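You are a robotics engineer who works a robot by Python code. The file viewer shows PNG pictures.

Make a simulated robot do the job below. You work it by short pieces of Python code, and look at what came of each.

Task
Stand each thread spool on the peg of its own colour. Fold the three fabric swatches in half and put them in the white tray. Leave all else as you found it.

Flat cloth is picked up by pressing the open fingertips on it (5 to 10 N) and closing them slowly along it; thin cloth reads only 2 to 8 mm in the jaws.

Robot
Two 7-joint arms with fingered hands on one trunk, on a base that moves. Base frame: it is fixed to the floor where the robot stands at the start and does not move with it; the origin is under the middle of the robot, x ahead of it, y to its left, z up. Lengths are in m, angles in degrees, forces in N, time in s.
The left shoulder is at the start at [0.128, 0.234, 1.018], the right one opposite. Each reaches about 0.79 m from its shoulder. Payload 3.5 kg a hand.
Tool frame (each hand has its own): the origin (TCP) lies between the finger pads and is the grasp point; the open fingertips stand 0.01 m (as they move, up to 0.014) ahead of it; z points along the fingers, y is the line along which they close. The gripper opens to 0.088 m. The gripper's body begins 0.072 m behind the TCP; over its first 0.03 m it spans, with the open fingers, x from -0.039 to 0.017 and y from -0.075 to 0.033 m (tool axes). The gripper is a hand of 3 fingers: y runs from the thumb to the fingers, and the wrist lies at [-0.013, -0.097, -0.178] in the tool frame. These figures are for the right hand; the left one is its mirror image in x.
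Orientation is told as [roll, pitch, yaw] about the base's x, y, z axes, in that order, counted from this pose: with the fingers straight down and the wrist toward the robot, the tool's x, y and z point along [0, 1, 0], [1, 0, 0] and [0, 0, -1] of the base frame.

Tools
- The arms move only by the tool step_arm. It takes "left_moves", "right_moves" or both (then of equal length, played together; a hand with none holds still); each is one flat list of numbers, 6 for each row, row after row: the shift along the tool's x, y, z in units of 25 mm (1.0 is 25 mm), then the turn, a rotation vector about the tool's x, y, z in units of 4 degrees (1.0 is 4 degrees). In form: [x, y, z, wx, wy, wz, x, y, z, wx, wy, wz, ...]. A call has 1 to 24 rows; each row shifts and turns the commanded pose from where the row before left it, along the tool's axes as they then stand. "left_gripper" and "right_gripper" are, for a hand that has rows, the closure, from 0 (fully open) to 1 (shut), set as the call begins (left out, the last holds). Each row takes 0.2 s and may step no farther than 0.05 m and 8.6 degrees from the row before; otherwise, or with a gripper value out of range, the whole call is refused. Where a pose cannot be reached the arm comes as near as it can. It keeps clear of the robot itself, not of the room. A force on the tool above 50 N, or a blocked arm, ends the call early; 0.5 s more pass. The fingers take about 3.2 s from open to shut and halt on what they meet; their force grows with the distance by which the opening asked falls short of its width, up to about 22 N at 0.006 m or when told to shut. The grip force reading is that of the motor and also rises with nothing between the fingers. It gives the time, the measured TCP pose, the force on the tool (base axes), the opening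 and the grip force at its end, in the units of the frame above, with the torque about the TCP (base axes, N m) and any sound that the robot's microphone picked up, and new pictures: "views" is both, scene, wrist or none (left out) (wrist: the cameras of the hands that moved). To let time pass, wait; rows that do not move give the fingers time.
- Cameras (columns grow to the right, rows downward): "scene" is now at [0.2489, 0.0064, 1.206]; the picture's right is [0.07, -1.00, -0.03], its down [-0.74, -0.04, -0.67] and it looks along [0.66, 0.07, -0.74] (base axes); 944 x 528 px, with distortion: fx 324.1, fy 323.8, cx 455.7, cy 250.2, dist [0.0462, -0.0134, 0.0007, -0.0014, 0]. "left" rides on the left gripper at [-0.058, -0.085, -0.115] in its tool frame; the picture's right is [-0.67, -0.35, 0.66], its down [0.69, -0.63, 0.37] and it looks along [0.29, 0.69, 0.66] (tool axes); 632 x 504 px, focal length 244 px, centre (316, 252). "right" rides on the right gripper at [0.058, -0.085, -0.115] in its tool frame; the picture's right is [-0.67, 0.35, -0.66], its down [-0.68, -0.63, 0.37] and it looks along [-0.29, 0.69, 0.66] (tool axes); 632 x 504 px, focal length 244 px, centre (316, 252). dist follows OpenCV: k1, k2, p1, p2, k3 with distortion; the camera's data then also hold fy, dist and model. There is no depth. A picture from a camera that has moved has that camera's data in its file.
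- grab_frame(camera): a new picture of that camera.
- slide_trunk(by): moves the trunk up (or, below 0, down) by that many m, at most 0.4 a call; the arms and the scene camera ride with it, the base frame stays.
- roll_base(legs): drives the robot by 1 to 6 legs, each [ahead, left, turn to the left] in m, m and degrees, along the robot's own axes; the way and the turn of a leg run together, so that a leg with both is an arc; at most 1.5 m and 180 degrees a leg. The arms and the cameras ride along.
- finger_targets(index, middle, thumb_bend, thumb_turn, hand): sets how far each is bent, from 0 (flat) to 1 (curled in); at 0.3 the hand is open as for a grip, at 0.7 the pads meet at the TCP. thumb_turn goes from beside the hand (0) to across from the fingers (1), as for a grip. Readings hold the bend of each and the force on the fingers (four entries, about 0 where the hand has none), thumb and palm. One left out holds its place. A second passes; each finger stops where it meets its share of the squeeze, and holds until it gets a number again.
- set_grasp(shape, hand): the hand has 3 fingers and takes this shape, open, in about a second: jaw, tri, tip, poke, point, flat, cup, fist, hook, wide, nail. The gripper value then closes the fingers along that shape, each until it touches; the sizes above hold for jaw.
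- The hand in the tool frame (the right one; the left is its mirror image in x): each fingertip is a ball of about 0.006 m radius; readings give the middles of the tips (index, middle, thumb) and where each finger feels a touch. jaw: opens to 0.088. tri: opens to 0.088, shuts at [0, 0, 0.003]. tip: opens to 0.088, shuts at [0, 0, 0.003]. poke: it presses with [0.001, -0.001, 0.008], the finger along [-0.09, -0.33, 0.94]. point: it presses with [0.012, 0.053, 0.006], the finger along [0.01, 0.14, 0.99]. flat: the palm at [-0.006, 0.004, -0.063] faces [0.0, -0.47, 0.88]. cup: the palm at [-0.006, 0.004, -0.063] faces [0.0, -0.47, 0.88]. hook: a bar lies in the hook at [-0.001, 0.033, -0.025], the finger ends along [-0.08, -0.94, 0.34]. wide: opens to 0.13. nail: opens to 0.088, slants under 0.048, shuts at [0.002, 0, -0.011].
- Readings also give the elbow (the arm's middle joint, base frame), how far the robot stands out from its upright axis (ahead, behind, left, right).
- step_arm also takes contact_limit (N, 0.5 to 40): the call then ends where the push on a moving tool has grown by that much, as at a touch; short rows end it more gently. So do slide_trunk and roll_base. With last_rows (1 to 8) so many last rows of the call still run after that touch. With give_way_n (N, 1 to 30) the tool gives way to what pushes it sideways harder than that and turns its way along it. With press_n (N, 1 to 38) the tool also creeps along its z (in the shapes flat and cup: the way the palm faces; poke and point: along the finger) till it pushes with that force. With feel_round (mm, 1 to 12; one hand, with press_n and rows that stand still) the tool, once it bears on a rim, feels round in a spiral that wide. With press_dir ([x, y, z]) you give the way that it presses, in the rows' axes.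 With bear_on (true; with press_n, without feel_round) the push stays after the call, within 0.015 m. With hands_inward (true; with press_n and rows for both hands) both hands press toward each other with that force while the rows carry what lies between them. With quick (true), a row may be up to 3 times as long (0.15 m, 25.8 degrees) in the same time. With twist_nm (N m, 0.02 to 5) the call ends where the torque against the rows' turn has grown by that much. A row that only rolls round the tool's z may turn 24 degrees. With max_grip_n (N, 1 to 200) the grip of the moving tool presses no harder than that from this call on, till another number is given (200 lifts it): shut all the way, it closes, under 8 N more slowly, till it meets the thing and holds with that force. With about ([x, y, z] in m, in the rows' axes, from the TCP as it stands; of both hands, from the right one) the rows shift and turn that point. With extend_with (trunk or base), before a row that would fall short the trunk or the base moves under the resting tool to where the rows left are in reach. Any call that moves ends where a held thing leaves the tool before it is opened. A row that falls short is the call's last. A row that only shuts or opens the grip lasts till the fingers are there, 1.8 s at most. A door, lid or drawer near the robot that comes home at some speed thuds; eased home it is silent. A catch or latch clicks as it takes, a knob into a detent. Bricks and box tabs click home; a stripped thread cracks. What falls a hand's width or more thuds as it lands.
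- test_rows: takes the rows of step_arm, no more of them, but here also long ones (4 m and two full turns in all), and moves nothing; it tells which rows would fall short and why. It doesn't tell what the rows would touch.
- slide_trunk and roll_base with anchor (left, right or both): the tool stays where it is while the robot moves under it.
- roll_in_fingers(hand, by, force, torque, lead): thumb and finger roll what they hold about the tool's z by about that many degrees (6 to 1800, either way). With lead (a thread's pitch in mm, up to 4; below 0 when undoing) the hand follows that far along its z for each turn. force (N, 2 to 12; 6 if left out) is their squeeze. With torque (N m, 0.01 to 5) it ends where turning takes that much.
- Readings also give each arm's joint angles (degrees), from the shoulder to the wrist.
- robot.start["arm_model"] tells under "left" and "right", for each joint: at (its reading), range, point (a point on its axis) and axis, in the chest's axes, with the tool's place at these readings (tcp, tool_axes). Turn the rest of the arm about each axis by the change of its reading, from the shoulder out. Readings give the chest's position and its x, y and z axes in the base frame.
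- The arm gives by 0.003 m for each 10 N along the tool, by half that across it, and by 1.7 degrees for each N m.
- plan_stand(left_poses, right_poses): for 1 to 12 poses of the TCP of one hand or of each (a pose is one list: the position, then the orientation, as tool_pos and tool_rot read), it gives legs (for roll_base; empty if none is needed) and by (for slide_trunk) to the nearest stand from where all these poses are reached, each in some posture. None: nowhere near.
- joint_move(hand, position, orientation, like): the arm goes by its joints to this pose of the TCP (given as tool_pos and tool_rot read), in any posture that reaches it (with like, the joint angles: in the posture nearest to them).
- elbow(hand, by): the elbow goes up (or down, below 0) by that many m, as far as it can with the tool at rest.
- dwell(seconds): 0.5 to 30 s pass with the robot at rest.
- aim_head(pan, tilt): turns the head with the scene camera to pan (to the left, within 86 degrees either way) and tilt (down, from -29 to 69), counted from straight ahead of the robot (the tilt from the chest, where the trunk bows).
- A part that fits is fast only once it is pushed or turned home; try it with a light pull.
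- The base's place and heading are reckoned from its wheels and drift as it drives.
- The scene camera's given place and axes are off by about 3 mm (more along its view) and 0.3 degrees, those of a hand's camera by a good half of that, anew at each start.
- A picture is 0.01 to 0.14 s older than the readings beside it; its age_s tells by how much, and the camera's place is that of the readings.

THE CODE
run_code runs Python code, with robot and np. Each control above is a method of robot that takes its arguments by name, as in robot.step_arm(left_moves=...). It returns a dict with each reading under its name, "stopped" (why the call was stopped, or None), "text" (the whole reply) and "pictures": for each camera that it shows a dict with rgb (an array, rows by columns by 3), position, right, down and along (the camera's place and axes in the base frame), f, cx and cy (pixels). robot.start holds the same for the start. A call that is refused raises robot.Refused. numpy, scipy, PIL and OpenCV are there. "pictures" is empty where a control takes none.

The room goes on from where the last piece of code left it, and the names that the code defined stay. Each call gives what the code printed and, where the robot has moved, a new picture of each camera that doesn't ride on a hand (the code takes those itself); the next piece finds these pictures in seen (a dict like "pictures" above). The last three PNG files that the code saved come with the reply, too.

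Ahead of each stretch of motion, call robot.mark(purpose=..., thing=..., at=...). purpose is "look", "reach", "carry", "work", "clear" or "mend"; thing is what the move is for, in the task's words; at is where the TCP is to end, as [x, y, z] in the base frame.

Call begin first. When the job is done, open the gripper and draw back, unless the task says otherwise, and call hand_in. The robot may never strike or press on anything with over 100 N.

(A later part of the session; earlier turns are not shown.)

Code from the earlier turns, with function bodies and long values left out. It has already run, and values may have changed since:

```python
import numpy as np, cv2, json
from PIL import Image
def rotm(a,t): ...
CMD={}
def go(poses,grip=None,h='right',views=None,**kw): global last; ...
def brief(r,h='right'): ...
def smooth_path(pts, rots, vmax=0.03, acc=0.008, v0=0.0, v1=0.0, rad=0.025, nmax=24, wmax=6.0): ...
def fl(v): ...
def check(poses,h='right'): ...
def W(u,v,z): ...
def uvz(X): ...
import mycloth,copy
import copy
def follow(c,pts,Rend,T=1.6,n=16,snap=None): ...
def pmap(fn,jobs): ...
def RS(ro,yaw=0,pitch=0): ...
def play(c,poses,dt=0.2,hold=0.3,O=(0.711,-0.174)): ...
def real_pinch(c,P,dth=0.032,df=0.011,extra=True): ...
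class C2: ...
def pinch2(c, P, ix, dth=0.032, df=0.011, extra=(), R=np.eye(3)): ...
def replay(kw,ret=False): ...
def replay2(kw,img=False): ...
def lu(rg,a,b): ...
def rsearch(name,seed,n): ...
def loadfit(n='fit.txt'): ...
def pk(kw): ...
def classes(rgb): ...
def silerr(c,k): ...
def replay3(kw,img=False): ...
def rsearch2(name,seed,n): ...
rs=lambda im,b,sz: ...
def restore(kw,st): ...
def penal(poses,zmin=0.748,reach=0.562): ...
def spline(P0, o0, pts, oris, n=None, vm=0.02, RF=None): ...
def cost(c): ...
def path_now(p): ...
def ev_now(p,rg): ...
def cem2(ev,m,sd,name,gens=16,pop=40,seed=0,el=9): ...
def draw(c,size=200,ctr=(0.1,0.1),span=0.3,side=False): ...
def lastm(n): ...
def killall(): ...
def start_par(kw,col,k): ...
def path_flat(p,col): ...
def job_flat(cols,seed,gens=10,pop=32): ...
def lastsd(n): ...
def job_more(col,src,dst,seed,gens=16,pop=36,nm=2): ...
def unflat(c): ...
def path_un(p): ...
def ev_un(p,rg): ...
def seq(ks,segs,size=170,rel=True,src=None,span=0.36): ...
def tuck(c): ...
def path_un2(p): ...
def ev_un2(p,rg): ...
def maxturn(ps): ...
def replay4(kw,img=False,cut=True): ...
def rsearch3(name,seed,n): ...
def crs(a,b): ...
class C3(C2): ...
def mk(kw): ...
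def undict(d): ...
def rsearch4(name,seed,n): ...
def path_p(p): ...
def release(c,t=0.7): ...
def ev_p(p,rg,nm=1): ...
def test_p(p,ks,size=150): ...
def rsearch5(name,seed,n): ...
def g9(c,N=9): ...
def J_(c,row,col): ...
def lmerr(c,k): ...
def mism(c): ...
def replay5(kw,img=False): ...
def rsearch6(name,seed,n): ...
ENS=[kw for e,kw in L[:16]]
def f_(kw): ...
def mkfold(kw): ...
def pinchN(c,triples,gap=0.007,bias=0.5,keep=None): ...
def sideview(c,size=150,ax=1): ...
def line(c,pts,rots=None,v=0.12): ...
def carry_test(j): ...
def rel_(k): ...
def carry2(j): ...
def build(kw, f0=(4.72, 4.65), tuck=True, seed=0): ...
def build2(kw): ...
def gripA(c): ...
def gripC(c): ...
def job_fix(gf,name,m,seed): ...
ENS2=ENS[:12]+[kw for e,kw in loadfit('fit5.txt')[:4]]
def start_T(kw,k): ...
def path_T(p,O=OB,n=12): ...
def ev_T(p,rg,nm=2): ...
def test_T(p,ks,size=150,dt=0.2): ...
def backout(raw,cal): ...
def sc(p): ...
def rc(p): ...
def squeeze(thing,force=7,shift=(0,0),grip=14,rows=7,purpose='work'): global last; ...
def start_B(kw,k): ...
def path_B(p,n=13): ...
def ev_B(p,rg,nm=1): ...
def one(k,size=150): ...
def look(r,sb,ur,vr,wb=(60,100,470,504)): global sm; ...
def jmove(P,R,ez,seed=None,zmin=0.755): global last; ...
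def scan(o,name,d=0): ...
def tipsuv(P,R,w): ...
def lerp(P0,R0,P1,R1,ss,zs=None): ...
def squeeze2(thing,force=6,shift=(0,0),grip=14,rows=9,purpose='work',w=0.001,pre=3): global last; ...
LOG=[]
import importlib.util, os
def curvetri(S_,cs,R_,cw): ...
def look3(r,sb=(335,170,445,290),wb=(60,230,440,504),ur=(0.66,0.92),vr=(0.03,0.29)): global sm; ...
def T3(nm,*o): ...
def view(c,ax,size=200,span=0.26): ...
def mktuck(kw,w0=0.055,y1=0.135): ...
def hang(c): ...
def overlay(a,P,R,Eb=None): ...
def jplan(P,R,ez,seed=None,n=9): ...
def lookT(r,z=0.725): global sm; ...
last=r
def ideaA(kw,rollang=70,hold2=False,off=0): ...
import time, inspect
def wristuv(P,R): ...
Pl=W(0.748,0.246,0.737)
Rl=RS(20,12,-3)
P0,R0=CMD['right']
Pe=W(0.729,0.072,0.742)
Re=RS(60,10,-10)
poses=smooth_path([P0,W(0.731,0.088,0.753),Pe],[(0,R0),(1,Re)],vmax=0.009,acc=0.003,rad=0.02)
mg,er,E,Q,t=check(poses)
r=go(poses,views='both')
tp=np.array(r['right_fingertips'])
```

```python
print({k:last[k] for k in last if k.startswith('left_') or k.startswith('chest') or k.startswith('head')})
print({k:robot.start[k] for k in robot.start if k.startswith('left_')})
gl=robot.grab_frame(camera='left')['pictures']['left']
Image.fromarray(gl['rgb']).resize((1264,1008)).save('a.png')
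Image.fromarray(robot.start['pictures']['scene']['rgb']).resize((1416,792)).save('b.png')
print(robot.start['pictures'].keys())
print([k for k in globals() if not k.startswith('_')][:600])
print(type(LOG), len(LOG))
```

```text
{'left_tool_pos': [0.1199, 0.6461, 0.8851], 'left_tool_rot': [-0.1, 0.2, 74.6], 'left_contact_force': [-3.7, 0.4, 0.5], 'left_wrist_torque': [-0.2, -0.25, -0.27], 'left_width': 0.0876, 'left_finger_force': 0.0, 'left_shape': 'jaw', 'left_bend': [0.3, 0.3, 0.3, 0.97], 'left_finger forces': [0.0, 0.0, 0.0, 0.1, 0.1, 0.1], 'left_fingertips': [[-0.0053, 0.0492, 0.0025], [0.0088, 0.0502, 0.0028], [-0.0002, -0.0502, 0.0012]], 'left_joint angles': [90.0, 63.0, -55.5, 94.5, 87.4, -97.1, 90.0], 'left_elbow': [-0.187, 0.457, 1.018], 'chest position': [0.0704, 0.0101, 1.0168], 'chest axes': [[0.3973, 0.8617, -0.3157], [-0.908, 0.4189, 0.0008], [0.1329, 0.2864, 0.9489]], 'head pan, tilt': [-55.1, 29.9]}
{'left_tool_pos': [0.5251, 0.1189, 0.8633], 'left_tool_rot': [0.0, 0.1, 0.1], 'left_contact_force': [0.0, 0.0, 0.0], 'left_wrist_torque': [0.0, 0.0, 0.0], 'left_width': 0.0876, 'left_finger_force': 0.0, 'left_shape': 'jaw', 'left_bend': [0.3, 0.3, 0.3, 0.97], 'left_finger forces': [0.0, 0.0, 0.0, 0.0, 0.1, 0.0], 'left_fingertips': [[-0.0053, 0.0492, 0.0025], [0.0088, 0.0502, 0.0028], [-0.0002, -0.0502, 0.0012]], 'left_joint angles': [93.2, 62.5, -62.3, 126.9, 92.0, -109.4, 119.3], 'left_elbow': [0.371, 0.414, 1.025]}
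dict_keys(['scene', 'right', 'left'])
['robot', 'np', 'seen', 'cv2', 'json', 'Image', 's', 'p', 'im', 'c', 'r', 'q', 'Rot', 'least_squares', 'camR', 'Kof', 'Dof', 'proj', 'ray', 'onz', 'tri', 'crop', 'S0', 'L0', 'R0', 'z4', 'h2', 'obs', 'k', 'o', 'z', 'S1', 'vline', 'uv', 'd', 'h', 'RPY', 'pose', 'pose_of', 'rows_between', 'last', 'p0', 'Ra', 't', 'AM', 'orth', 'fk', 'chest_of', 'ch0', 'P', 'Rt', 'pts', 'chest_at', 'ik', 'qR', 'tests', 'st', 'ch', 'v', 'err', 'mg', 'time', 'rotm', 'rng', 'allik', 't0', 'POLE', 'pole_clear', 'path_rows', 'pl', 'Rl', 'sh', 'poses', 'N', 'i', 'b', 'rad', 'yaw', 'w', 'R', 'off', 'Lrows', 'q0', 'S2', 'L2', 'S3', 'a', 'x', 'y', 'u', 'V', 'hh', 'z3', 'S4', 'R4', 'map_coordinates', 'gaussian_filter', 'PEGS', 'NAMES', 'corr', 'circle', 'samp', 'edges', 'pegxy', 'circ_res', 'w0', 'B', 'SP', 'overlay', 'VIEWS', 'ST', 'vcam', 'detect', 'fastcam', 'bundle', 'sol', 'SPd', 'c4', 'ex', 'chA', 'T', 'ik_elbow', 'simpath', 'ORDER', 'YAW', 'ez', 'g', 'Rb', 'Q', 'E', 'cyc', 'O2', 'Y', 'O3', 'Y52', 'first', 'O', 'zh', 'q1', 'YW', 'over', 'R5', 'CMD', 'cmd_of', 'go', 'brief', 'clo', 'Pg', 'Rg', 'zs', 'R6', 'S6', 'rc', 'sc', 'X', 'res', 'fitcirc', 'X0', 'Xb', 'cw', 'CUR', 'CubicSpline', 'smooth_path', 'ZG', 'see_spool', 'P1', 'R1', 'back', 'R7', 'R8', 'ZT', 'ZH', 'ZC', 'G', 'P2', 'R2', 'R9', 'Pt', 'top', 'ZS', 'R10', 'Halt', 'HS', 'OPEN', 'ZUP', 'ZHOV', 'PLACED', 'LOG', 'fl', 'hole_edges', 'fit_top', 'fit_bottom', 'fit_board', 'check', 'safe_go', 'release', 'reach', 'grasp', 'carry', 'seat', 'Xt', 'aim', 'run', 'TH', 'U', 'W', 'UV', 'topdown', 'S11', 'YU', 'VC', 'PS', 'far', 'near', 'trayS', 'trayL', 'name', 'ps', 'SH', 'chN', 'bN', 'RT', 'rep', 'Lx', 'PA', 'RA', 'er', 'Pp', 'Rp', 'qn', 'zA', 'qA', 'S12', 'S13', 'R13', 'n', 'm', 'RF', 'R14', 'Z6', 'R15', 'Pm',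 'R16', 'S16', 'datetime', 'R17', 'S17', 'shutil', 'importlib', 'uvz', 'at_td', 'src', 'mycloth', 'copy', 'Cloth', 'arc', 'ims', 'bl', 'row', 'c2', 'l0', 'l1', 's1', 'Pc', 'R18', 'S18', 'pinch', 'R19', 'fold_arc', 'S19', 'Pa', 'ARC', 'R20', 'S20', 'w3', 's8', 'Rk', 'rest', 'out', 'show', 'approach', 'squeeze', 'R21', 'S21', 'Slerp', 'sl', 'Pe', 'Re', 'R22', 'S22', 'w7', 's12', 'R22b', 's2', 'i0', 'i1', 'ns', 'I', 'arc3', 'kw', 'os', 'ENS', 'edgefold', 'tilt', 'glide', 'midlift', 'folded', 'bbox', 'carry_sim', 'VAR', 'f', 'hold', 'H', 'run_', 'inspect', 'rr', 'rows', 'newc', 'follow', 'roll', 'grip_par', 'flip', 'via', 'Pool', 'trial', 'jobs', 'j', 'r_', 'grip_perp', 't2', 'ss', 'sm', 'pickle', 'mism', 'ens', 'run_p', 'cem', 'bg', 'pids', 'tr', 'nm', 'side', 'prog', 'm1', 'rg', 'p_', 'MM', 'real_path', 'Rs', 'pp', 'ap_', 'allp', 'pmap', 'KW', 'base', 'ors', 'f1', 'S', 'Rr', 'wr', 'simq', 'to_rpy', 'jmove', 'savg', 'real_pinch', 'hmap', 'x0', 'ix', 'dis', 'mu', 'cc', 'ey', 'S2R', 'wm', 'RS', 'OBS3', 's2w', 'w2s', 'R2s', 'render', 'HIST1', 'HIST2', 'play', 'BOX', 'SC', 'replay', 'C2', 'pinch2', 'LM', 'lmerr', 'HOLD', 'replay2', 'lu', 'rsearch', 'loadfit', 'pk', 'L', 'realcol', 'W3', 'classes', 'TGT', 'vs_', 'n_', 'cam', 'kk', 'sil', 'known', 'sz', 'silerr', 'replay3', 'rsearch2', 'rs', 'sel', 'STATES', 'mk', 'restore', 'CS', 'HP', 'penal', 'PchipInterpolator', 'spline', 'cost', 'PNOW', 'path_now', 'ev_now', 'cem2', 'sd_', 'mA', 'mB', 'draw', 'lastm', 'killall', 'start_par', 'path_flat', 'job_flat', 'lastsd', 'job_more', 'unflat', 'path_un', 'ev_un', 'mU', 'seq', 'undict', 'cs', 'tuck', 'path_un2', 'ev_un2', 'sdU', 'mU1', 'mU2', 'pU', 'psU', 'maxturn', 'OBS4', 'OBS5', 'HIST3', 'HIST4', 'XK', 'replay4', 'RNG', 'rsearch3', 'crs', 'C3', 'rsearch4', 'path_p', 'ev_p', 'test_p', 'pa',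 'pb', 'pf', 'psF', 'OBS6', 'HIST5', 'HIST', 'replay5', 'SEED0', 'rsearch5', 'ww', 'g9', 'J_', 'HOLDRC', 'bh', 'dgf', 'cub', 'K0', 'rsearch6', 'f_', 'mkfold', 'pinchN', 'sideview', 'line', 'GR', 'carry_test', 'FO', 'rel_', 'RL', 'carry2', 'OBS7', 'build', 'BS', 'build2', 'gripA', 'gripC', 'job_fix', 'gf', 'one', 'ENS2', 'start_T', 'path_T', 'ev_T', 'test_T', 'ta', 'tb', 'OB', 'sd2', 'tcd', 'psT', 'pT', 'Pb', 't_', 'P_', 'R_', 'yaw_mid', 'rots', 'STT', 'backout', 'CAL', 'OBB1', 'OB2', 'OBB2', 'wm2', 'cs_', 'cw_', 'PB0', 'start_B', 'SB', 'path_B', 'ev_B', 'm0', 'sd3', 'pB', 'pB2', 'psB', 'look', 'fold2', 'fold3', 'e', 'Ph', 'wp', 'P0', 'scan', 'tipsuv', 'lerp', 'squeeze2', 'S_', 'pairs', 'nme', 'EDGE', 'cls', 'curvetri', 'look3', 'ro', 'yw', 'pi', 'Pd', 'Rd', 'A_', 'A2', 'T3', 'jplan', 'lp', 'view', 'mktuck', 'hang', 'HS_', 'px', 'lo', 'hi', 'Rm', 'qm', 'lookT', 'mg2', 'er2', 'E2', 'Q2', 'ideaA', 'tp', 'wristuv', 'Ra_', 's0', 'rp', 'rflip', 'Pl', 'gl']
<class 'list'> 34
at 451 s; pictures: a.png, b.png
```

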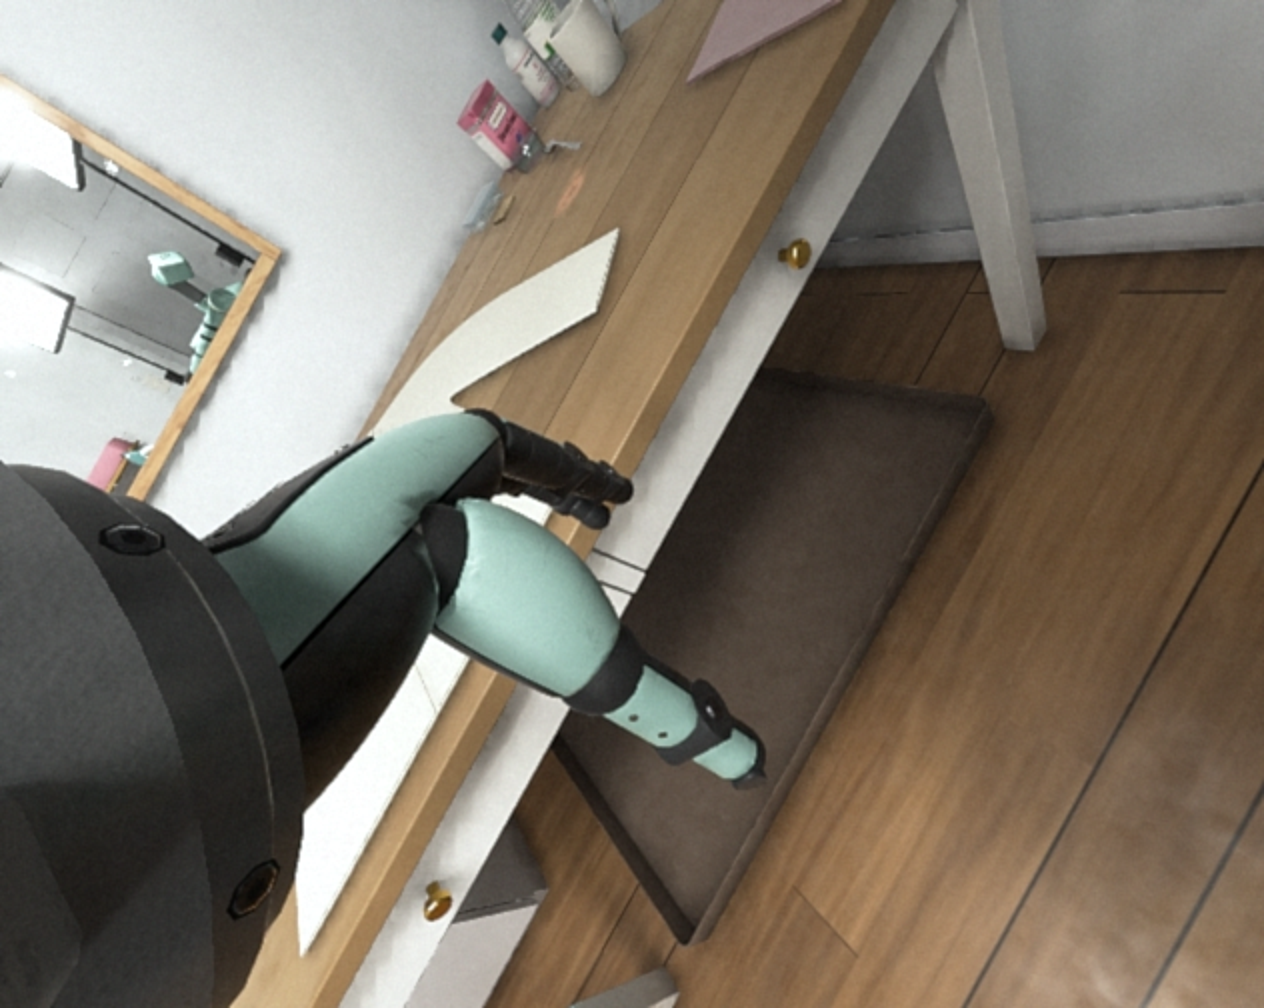

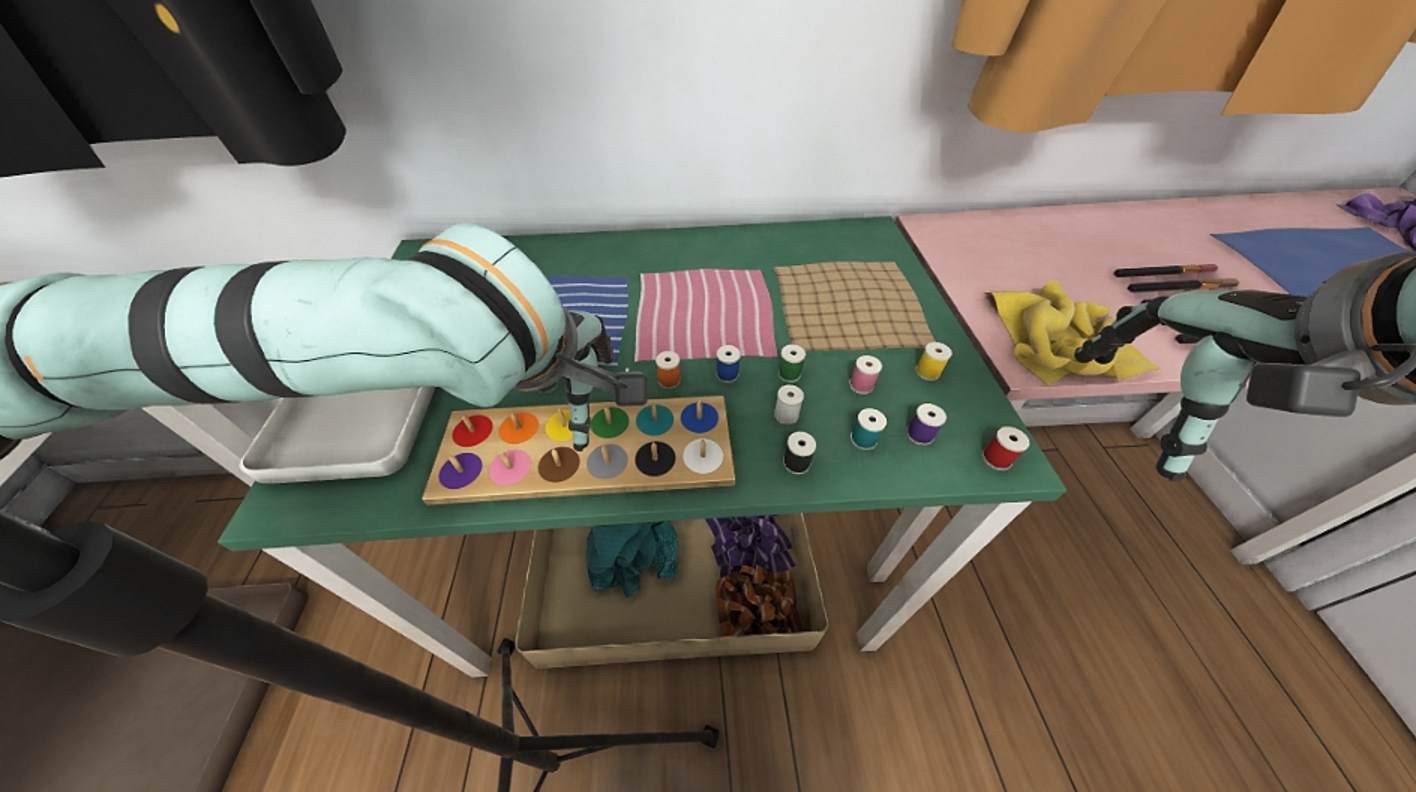

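```python
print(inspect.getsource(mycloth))
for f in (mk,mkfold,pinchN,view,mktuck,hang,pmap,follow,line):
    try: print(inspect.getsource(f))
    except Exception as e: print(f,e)
print(ENS); print(ENS2); print(os.cpu_count())
```

```text
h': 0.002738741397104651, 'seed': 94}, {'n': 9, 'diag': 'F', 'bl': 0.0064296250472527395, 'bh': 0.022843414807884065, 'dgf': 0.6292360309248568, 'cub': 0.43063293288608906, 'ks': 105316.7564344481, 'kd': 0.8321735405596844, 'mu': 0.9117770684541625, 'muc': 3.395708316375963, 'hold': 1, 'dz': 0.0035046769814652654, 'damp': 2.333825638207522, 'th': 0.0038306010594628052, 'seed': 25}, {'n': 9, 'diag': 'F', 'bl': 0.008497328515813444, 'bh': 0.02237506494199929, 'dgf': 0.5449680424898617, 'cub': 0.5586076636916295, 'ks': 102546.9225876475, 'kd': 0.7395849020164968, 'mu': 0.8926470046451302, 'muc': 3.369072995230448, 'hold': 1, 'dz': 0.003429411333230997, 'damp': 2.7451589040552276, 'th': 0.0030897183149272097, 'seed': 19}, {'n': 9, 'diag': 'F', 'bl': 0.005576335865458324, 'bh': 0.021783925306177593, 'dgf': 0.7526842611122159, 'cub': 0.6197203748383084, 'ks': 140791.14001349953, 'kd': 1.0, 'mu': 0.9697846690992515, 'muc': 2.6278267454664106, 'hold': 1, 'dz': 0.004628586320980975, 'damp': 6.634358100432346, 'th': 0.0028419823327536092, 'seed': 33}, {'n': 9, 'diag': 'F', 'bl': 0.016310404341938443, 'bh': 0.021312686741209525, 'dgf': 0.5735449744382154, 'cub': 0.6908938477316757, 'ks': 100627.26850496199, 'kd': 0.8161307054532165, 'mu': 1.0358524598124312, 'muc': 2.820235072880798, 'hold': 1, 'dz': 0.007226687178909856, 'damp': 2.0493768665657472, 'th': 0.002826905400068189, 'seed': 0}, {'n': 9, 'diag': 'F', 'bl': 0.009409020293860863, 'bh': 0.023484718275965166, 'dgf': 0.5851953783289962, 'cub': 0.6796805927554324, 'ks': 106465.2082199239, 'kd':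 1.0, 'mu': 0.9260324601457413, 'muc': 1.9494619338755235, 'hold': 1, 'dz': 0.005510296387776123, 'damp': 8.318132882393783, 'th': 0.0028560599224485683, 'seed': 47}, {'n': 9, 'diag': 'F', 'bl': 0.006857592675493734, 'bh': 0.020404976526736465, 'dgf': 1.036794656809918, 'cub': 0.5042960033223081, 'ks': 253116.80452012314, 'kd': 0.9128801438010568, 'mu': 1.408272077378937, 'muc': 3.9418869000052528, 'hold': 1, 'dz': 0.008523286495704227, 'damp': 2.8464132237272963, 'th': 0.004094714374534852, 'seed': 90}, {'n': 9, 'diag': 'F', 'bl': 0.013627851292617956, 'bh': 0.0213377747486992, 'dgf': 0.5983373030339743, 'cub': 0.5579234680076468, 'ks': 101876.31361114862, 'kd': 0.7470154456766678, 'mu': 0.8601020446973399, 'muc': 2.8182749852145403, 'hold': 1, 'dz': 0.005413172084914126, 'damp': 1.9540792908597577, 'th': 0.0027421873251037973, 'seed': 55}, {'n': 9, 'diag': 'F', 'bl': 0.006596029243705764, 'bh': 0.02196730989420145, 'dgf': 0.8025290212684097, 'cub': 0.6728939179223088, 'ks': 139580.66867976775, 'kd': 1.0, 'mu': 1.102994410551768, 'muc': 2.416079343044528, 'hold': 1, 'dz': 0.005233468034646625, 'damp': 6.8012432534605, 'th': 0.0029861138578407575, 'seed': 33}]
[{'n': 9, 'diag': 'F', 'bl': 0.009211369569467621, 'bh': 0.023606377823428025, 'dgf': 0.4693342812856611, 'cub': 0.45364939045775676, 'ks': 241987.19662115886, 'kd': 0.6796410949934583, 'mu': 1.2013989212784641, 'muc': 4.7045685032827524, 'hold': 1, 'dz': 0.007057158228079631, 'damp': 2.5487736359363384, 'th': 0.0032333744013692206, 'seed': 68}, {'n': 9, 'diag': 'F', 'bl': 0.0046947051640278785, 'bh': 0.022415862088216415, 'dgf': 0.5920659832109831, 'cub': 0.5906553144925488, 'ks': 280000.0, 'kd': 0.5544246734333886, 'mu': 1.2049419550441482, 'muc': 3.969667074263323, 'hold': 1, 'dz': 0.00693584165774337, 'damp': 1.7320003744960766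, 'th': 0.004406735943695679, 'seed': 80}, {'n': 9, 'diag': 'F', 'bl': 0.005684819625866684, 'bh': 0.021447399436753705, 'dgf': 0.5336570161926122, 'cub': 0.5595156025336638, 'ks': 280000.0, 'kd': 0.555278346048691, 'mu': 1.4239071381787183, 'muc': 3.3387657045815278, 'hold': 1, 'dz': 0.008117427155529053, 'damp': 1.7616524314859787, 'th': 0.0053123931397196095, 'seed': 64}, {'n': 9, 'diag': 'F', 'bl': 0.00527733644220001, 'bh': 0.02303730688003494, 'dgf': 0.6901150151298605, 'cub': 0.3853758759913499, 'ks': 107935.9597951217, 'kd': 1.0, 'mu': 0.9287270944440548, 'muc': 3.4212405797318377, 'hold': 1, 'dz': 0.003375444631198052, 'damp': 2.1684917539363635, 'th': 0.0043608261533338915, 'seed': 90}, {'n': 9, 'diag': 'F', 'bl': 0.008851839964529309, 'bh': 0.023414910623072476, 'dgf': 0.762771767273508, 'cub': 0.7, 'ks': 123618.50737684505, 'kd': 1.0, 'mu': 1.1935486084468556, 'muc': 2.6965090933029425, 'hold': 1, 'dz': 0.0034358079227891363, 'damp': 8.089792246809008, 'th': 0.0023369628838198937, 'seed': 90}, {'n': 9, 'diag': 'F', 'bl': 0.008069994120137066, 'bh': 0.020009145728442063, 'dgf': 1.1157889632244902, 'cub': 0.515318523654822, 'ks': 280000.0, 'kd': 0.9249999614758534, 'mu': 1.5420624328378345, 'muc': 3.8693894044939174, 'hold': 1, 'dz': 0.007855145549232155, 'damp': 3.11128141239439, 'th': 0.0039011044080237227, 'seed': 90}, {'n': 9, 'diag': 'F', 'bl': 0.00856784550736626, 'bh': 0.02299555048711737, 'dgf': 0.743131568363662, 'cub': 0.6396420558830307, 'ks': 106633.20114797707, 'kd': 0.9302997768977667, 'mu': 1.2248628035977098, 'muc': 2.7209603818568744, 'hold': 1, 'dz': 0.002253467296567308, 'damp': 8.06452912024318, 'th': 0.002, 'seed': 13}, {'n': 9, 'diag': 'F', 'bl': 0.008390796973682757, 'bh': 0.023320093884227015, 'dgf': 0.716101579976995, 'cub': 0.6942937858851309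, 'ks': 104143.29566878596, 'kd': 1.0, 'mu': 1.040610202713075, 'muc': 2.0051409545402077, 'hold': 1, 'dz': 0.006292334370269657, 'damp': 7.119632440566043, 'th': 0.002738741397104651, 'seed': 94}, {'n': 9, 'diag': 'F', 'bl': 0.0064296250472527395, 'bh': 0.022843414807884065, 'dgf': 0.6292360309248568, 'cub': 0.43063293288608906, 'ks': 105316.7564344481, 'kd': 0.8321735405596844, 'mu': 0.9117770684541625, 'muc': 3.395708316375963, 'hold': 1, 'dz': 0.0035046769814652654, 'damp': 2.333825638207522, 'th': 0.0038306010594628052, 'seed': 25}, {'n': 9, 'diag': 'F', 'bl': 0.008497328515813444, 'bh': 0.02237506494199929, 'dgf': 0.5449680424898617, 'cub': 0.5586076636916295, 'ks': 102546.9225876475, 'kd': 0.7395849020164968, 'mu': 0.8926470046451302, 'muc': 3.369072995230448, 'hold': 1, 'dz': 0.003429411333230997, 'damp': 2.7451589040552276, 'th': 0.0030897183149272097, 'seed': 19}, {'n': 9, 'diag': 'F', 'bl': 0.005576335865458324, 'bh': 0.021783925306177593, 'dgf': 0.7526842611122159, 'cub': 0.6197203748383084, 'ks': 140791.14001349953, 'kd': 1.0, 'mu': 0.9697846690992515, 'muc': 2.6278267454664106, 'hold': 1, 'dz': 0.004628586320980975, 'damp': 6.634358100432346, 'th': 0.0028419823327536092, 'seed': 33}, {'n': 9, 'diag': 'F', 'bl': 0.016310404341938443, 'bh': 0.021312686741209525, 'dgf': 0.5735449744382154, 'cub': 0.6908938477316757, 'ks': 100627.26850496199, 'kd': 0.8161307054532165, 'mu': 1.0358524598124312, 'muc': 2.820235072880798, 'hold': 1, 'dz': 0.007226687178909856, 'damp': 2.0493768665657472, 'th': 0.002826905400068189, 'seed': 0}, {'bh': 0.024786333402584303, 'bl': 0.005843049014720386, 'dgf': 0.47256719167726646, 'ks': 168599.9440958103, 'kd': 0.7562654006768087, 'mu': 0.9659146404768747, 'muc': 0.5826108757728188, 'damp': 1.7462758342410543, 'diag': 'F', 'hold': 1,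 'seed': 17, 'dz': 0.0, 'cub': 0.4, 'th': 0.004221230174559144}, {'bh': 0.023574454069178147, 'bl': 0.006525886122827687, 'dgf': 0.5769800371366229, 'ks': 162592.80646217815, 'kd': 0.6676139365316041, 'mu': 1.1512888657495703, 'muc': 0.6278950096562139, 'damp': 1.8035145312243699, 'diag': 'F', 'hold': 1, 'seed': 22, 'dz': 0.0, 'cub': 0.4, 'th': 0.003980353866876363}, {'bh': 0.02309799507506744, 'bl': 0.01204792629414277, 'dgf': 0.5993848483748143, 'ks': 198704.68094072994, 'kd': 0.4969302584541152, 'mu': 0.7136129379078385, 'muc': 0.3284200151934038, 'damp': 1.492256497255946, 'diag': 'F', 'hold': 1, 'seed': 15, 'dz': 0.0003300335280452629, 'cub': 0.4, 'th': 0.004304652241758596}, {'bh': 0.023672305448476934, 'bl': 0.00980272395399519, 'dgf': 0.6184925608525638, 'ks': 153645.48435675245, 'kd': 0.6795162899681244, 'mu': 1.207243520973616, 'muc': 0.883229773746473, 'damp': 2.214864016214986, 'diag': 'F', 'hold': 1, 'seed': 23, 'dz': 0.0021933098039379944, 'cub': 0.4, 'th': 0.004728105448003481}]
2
at 451 s; pictures: none, as the robot has not moved
```

```python
s_=inspect.getsource(mycloth); print(len(s_)); print(s_[:7500])
```

```text
7188

import numpy as np, cv2
class Cloth:
    def __init__(s,n=9,L=0.2,bl=0.014,mu=0.8,muc=0.6,flip=False,th=0.003,seed=0,ks=40000.,kd=1.0,damp=3.0):
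        s.ks=ks; s.kdiag=kd; s.damp=damp; s.balls=None
        s.n=n; s.mu=mu; s.muc=muc; s.th=th
        g=np.linspace(0,L,n); a,b=np.meshgrid(g,g,indexing='ij'); s.rest=np.c_[a.ravel(),b.ravel()]
        rg=np.random.default_rng(seed); s.x=np.c_[s.rest+rg.normal(0,0.0005,(n*n,2)),np.zeros(n*n)]; s.v=np.zeros_like(s.x)
        I=lambda i,j:i*n+j; T=[]; G=[[] for _ in range(6)]
        for i in range(n):
            for j in range(n):
                if i<n-1: G[i%2].append((I(i,j),I(i+1,j)))
                if j<n-1: G[2+j%2].append((I(i,j),I(i,j+1)))
                if i<n-1 and j<n-1:
                    if flip: T+=[(I(i,j),I(i+1,j),I(i,j+1)),(I(i+1,j),I(i+1,j+1),I(i,j+1))]; G[4+i%2].append((I(i+1,j),I(i,j+1)))
                    else: T+=[(I(i,j),I(i+1,j),I(i+1,j+1)),(I(i,j),I(i+1,j+1),I(i,j+1))]; G[4+i%2].append((I(i,j),I(i+1,j+1)))
        s.T=np.array(T); s.G=[(np.array(e)[:,0],np.array(e)[:,1]) for e in G]; s.L=[np.linalg.norm(s.x[a]-s.x[b],axis=1) for a,b in s.G]
        ed={}
        for t in T:
            for k in range(3): ed.setdefault(tuple(sorted((t[k],t[(k+1)%3]))),[]).append(t[(k+2)%3])
        Q=np.zeros((n*n,n*n)); h=L/(n-1)
        def cot(p,q): return p@q/np.linalg.norm(np.cross(p,q))
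        for (a,b),o in ed.items():
            if len(o)==2:
                x0,x1,x2,x3=s.x[[a,b,o[0],o[1]]]; c1=cot(x1-x0,x2-x0);c2=cot(x1-x0,x3-x0);c3=cot(x0-x1,x2-x1);c4=cot(x0-x1,x3-x1)
                K=np.array([c3+c4,c1+c2,-c1-c3,-c2-c4]); ix=[a,b,o[0],o[1]]; Q[np.ix_(ix,ix)]+=np.outer(K,K)/(h*h)
        s.Q=Q*9.81*bl**3/(h*h)
        E=np.array(list(ed)); s.S=np.r_[np.c_[np.arange(n*n),np.arange(n*n)],E]
        s.ok=~((s.S[:,None,0,None]==s.T[None]).any(2)|(s.S[:,None,1,None]==s.T[None]).any(2))
        s.held=np.zeros(0,int); s.k=0; s.floor=None
    def pairs(s):
        x=s.x; P=0.5*(x[s.S[:,0]]+x[s.S[:,1]]); C=x[s.T].mean(1)
        d2=(P*P).sum(1)[:,None]+(C*C).sum(1)[None]-2*P@C.T
        i,j=np.nonzero((d2<0.024**2)&s.ok); a,b,c=(x[s.T[j,k]] for k in range(3))
        nrm=np.cross(b-a,c-a); nrm/=np.linalg.norm(nrm,axis=1)[:,None]+1e-12; d=((P[i]-a)*nrm).sum(1); w=s.bary(P[i],a,b,c)
        m=(np.abs(d)<0.009)&(w.min(1)>-0.25); s.pi,s.pj,s.sg=i[m],j[m],np.sign(d[m])
    def bary(s,p,a,b,c):
        e1=b-a;e2=c-a;q=p-a; d11=(e1*e1).sum(1);d12=(e1*e2).sum(1);d22=(e2*e2).sum(1);q1=(q*e1).sum(1);q2=(q*e2).sum(1); D=d11*d22-d12*d12+1e-16
        v=(d22*q1-d12*q2)/D; w=(d11*q2-d12*q1)/D; return np.stack([1-v-w,v,w],1)
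    def step(s,target=None,dt=0.001):
        if s.k%8==0: s.pairs()
        if s.k==0 and not hasattr(s,'D'):
            a=np.concatenate([g[0] for g in s.G]); b=np.concatenate([g[1] for g in s.G]); s.L0=np.concatenate(s.L); s.D=np.zeros((len(a),len(s.x))); s.D[np.arange(len(a)),a]=-1; s.D[np.arange(len(a)),b]=1
            s.K=np.concatenate([np.full(len(l),s.ks*(s.kdiag if i>3 else 1)) for i,l in enumerate(s.L)])
        s.k+=1; x=s.x; v=s.v
        d=s.D@x; l=np.sqrt((d*d).sum(1)); e=d/l[:,None]; f=s.K*((l-s.L0)+0.002*((s.D@v)*e).sum(1))
        v=v+dt*(-s.D.T@(f[:,None]*e)-s.Q@(x+0.01*v)-s.damp*v); v[:,2]-=9.81*dt; w=np.ones(len(x))
        if len(s.held): v[s.held]=(target-x[s.held])/dt; w[s.held]=0
        con=None
        if len(s.pi):
            S=s.S[s.pi]; T=s.T[s.pj]; P=0.5*(x[S[:,0]]+x[S[:,1]]); a,b,c=x[T[:,0]],x[T[:,1]],x[T[:,2]]
            e1=b-a;e2=c-a; nrm=e1[:,[1,2,0]]*e2[:,[2,0,1]]-e1[:,[2,0,1]]*e2[:,[1,2,0]]; nrm*=(s.sg/(np.sqrt((nrm*nrm).sum(1))+1e-12))[:,None]
            pen=s.th-((P-a)*nrm).sum(1); B=s.bary(P,a,b,c); m=(pen>0)&(pen<2*s.th)&(B.min(1)>-0.02)
            if m.any():
                n=m.sum(); J=np.zeros((n,len(x))); r=np.arange(n)
                for k in range(2): J[r,S[m,k]]+=0.5
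                for k in range(3): J[r,T[m,k]]-=B[m,k]
                JW=J*w; sc=1/(np.abs(JW@J.T).sum(1)+1e-9); nrm=nrm[m]; vt=np.minimum(pen[m]*20,0.03); lam=np.zeros((n,3)); con=1
        fm=np.nonzero((x[:,2]<=1e-5)&(w>0))[0]; lf=np.zeros((len(fm),3))
        for it in range(4 if con else 1):
            if con:
                rel=J@v; new=lam-sc[:,None]*(rel-vt[:,None]*nrm); ln=np.maximum((new*nrm).sum(1),0); t=new-(new*nrm).sum(1)[:,None]*nrm
                new=ln[:,None]*nrm+t*np.minimum(1,s.muc*ln/(np.sqrt((t*t).sum(1))+1e-12))[:,None]; v+=JW.T@(new-lam); lam=new
            if len(fm):
                new=lf-v[fm]; new[:,2]=np.maximum(new[:,2],0); new[:,:2]*=np.minimum(1,s.mu*new[:,2]/(np.hypot(new[:,0],new[:,1])+1e-12))[:,None]; v[fm]+=new-lf; lf=new
        x=x+dt*v; lo=x[:,2]<0; x[lo,2]=0; v[lo,2]=0; s.x=x; s.v=v
    def pleat(s,apex,nb,R=np.eye(3),up=0.014,pull=0.25):
        # lift the apex vertices and draw their neighbours in, then hold only what is listed in apex
        ix=np.array(list(apex)+list(nb),int); x0=s.x[ix].copy(); c=s.x[list(apex)].mean(0); x1=x0.copy(); x1[:len(apex),2]+=up
        if len(nb): x1[len(apex):,:2]+=pull*(c[:2]-x0[len(apex):,:2])
        s.held=ix
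        for t in np.linspace(0,1,250): s.step(x0+(x1-x0)*np.c_[[t]*len(ix),[t]*len(ix),[t**0.5]*len(ix)])
        s.P=np.r_[c[:2],0.008]; s.R=np.eye(3); s.keep(apex)
    def keep(s,ix): s.held=np.array(ix,int); s.loc=(s.x[s.held]-s.P)@s.R
    def settle(s,t=0.3):
        s.held=np.zeros(0,int)
        for _ in range(int(t*1000)): s.step()
    def grab(s,p,r=0.016):
        d=np.linalg.norm(s.x[:,:2]-np.array(p)[:2],axis=1); s.held=np.nonzero(d<max(r,d.min()+1e-6))[0]; s.P=np.array([p[0],p[1],0.004]); s.R=np.eye(3); s.loc=s.x[s.held]-s.P
    def move(s,P,R=None,t=0.2):
        from scipy.spatial.transform import Rotation as Ro
        P=np.array(P,float); R=s.R if R is None else R; n=int(t*1000); Rs=Ro.from_rotvec(np.outer(np.arange(1,n+1)/n,Ro.from_matrix(R@s.R.T).as_rotvec())).as_matrix()@s.R
        for i in range(n):
            tg=s.P+(P-s.P)*(i+1)/n+s.loc@Rs[i].T; tg[:,2]=np.maximum(tg[:,2],0); s.step(tg)
        s.P,s.R=P,R
    def draw(s,size=300,c=(0.1,0.1),span=0.32,side=False):
        a=np.full((size,size,3),(60,110,80),np.uint8); k=size/span; X=s.x
        uv=np.c_[size/2-(X[:,1]-c[1])*k,size/2-(X[:,0]-c[0])*k]; key=X[s.T].mean(1)[:,2]
        if side: uv=np.c_[size/2-(X[:,1]-c[1])*k,size-20-X[:,2]*k]; key=-X[s.T].mean(1)[:,0]
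        for t in s.T[np.argsort(key)]:
            nrm=np.cross(X[t[1]]-X[t[0]],X[t[2]]-X[t[0]]); nz=nrm[0 if side else 2]/np.linalg.norm(nrm); f=0.55+0.45*abs(nz)
            col=np.array((230,200,150) if nz>0 else (150,180,240))*f; cv2.fillConvexPoly(a,uv[t].astype(np.int32),col.tolist()); cv2.polylines(a,[uv[t].astype(np.int32)],True,(60,40,30),1)
        n=s.n
        for i in (0,n-1,n*n-n,n*n-1): cv2.circle(a,tuple(int(z) for z in uv[i]),4,(255,0,0),-1)
        return a
    def score(s):
        n=s.n; X=s.x.reshape(n,n,3); d=np.linalg.norm((X-X[::-1])[:n//2,:,:2],axis=2)
        a=np.zeros((500,500),np.uint8); uv=((s.x[:,:2]-s.x[:,:2].mean(0))*1000+250).astype(np.int32)
        for t in s.T: cv2.fillConvexPoly(a,uv[t],1)
        return 'mean %.0f max %.0f area %.2f h %.0f'%(d.mean()*1000,d.max()*1000,a.sum()/40000,s.x[:,2].max()*1000)
at 451 s; pictures: none, as the robot has not moved
```

```python
def sheet(rows_):
    w=max(sum(i.shape[1] for i in r_) for r_ in rows_)
    return np.vstack([np.pad(np.hstack(r_),((0,0),(0,w-sum(i.shape[1] for i in r_)),(0,0))) for r_ in rows_])
def fmet(c):
    X=c.x.reshape(9,9,3); d=np.linalg.norm((X-X[::-1])[:4,:,:2],axis=2)
    a=np.zeros((500,500),np.uint8); uv=((c.x[:,:2]-c.x[:,:2].mean(0))*1000+250).astype(np.int32)
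    for t in c.T: cv2.fillConvexPoly(a,uv[t],1)
    return np.round([d.mean()*1000,d[0,0]*1000,d[0,8]*1000,a.sum()/400,c.x[:,2].max()*1000]).astype(int)
def delta_test(k):
    c=mkfold(ENS[k]); ims=[view(c,'top',170)]
    ix=[4*9+4,3*9+4,5*9+4]; c.P=c.x[ix].mean(0); c.R=np.eye(3); c.keep(ix)
    l2=np.array([[0,0,c.h*0.66],[0.002,0,-c.h*0.33],[-0.002,0,-c.h*0.33]])
    R1=rotm([0,1,0],-np.pi/2)
    c.move(c.P+[-0.01,0,0.02],R1,t=0.5); c.move(c.P+[-0.03,0,0.06],t=0.5); c.move(c.P+[0,0,0.09],t=0.6); c.move(c.P,t=0.5)
    ims+=[view(c,'right',170),view(c,'below',170)]
    c.move(c.P*[1,1,0]+[0,0,0.10],t=0.5)
    for dx,z in ((0.015,0.09),(0.04,0.07),(0.065,0.045),(0.085,0.018)): 
        if dx==0.015: P00=c.P.copy()
        c.move([P00[0]+dx,P00[1],z],rotm([0,1,0],-np.pi/2+np.radians(50)*dx/0.085),t=0.35)
    c.settle(0.6); ims.append(view(c,'top',170)); return ims,fmet(c)
t0=time.time(); out=pmap(delta_test,[0,3,6,9,12,14]); print(time.time()-t0,[o[1] for o in out])
Image.fromarray(sheet([o[0] for o in out])).save('a.png')
```

```text
9.168907165527344 [array([27, 16, 42, 48, 31]), array([56, 80, 44, 62, 25]), array([22, 26,  2, 47, 30]), array([67, 99, 65, 55, 34]), array([53, 68, 65, 35, 54]), array([ 49,  48, 128,  34,  55])]
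at 451 s; pictures: a.png
```

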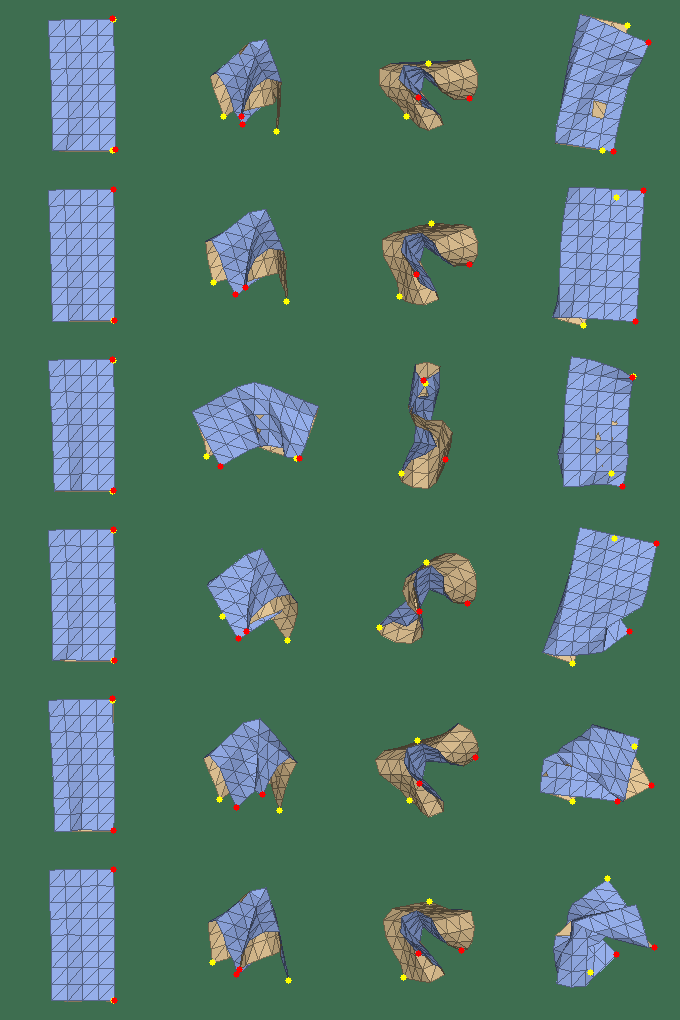

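```python
from scipy.interpolate import PchipInterpolator
def ry(d): return rotm([0,1,0],-np.radians(d))
def startM(k,typ):
    c=mk(ENS[k]); c.x[:,2]+=np.random.default_rng(k).uniform(0,0.0005,81); c.settle(0.05)
    if typ=='X': pinchN(c,[(6*9+4,7*9+4,8*9+4)],gap=0.008,bias=1.0)
    elif typ=='A':
        pinchN(c,[(8*9+3,8*9+4,8*9+5)],gap=0.008,bias=0.5); c.keep(list(c.held)+[7*9+4])
    return c
SM={(k,t):startM(k,t) for k in range(16) for t in 'XA'}
print([ (t,SM[0,t].P.round(3)) for t in 'XA'])
def runM(c,p,rmax,snap=False):
    c=copy.deepcopy(c); x0=c.P[0]
    K=np.array([[x0,c.P[2],0],[p[0],p[1],p[8]*0.3],[p[2],p[3],p[8]],[p[4],p[5],min(rmax,p[9])],[p[6],max(p[7],0.018),min(rmax,p[9])]])
    s=np.r_[0,np.cumsum(np.linalg.norm(np.diff(K[:,:2],axis=0),axis=1)+1e-4)]; f=PchipInterpolator(s,K); T=max(s[-1]/np.clip(p[10],0.08,0.45),0.5); n=16; ims=[]
    for i in range(1,n+1):
        t=i/n; t=0.4*t+0.6*(3*t*t-2*t**3); q=f(t*s[-1]); c.move([q[0],c.P[1],q[1]],ry(q[2]),T/n)
        if snap and i in (5,8,11,16): ims.append(view(c,'top',150))
    c.move(c.P,t=0.25); d=c.damp; c.damp=15; c.settle(0.5)
    if snap: ims.append(view(c,'top',150))
    return fmet(c),ims
p0={'X':[0.16,0.05,0.10,0.08,0.05,0.06,0.02,0.02,20,45,0.12],'A':[0.17,0.06,0.10,0.098,0.04,0.075,0.005,0.022,30,60,0.12]}
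def tM(j): 
    k,t,v=j; p=list(p0[t]); p[10]=v; return runM(SM[k,t],p,60,True)
t0=time.time(); jobs=[(k,t,v) for t in 'XA' for v in (0.12,0.4) for k in (0,6,13)]; out=pmap(tM,jobs); print(time.time()-t0)
for j,o in zip(jobs,out): print(j,o[0])
Image.fromarray(sheet([out[i][1]+out[i+6][1] for i in range(6)])).save('a.png')
```

```text
[('X', array([0.175, 0.1  , 0.01 ])), ('A', array([0.2 , 0.1 , 0.01]))]
7.912297010421753
(0, 'X', 0.12) [39 39 38 58 20]
(6, 'X', 0.12) [38 39 36 57 21]
(13, 'X', 0.12) [41 42 40 59 18]
(0, 'X', 0.4) [40 53 39 53 24]
(6, 'X', 0.4) [37 72 39 47 29]
(13, 'X', 0.4) [41 42 40 59 18]
(0, 'A', 0.12) [45 95 44 44 32]
(6, 'A', 0.12) [40 79 30 45 29]
(13, 'A', 0.12) [39 97 82 35 60]
(0, 'A', 0.4) [ 37 126  31  42  46]
(6, 'A', 0.4) [45 60 37 60 23]
(13, 'A', 0.4) [ 41 116  33  40  51]
at 451 s; pictures: a.png
```

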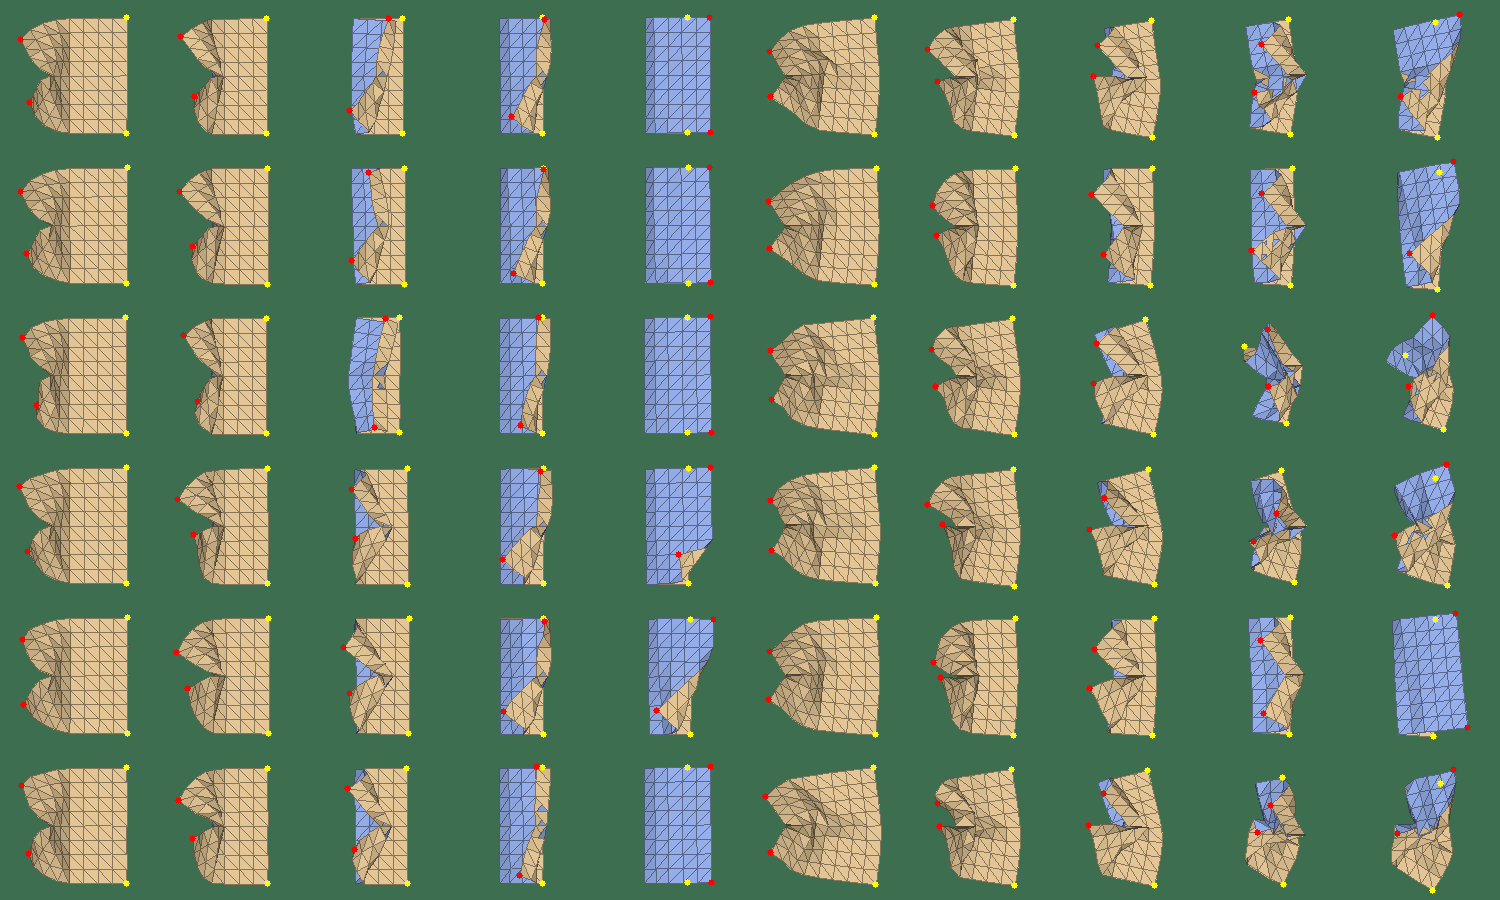

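```python
P0,R0=CMD['right']
Pl=W(0.744,0.254,0.735); Rl=RS(6,8,0)
poses=smooth_path([P0,W(0.735,0.100,0.788),W(0.742,0.165,0.806),W(0.745,0.228,0.782),Pl],[(0,R0),(0.95,Rl),(1,Rl)],vmax=0.016,acc=0.003,rad=0.035)
mg,er,E,Q,t=check(poses); print(len(poses),round(mg,1),er,uvz(E[-1]).round(3),Q[-1].round(0),t,E[:,2].min(),E[:,2].max()); print(Q[::3].round(0))
robot.mark(purpose='mend',thing='open the mis-pleated blue swatch flat again',at=fl(Pl))
r=go(poses,views='both'); brief(r)
tp=np.array(r['right_fingertips']); print('tip dists',np.linalg.norm(tp[0]-tp[2]),np.linalg.norm(tp[1]-tp[2]))
look3(r,sb=(325,190,445,290),wb=(160,140,500,504),vr=(0.04,0.30))
```

```text
20 24.1 2.177864239970518e-07 [ 0.588 -0.048  0.922] [  59.   64.  -38.   85.   69. -105.  129.] every row is in reach 0.9075195966918185 1.0539282766050928
[[ -20.   64.   19.  113.   30.  -33.  140.]
 [ -21.   72.   20.  115.   37.  -41.  142.]
 [ -17.   89.   18.  115.   51.  -52.  145.]
 [  21.   96.  -14.  110.   66.  -67.  142.]
 [  45.   80.  -27.  101.   72.  -92.  135.]
 [  56.   69.  -35.   90.   71. -105.  131.]
 [  59.   65.  -38.   85.   69. -106.  129.]]
t 455.5 stop None pos [0.7062, 0.3438, 0.7336] [5.5, 0.6, -1.1] err [-0.4 -0.9 -1.4] F [1.0, -1.5, -0.2] w 0.0 gf 14.9 [0.0, 0.1, 0.0, 0.0, 0.0, 0.0] 
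   q [58.3, 64.4, -37.2, 84.6, 69.3, -106.1, 128.9] elb [0.589, 0.025, 0.92] tips [[0.0057, 0.0056, 0.0035], [-0.0101, 0.011, 0.0033], [-0.0046, -0.0016, 0.0031]]
tip dists 0.012573384588089239 0.013749545447032059
at 455 s; pictures: scene, b.png, a.png, c.png
```

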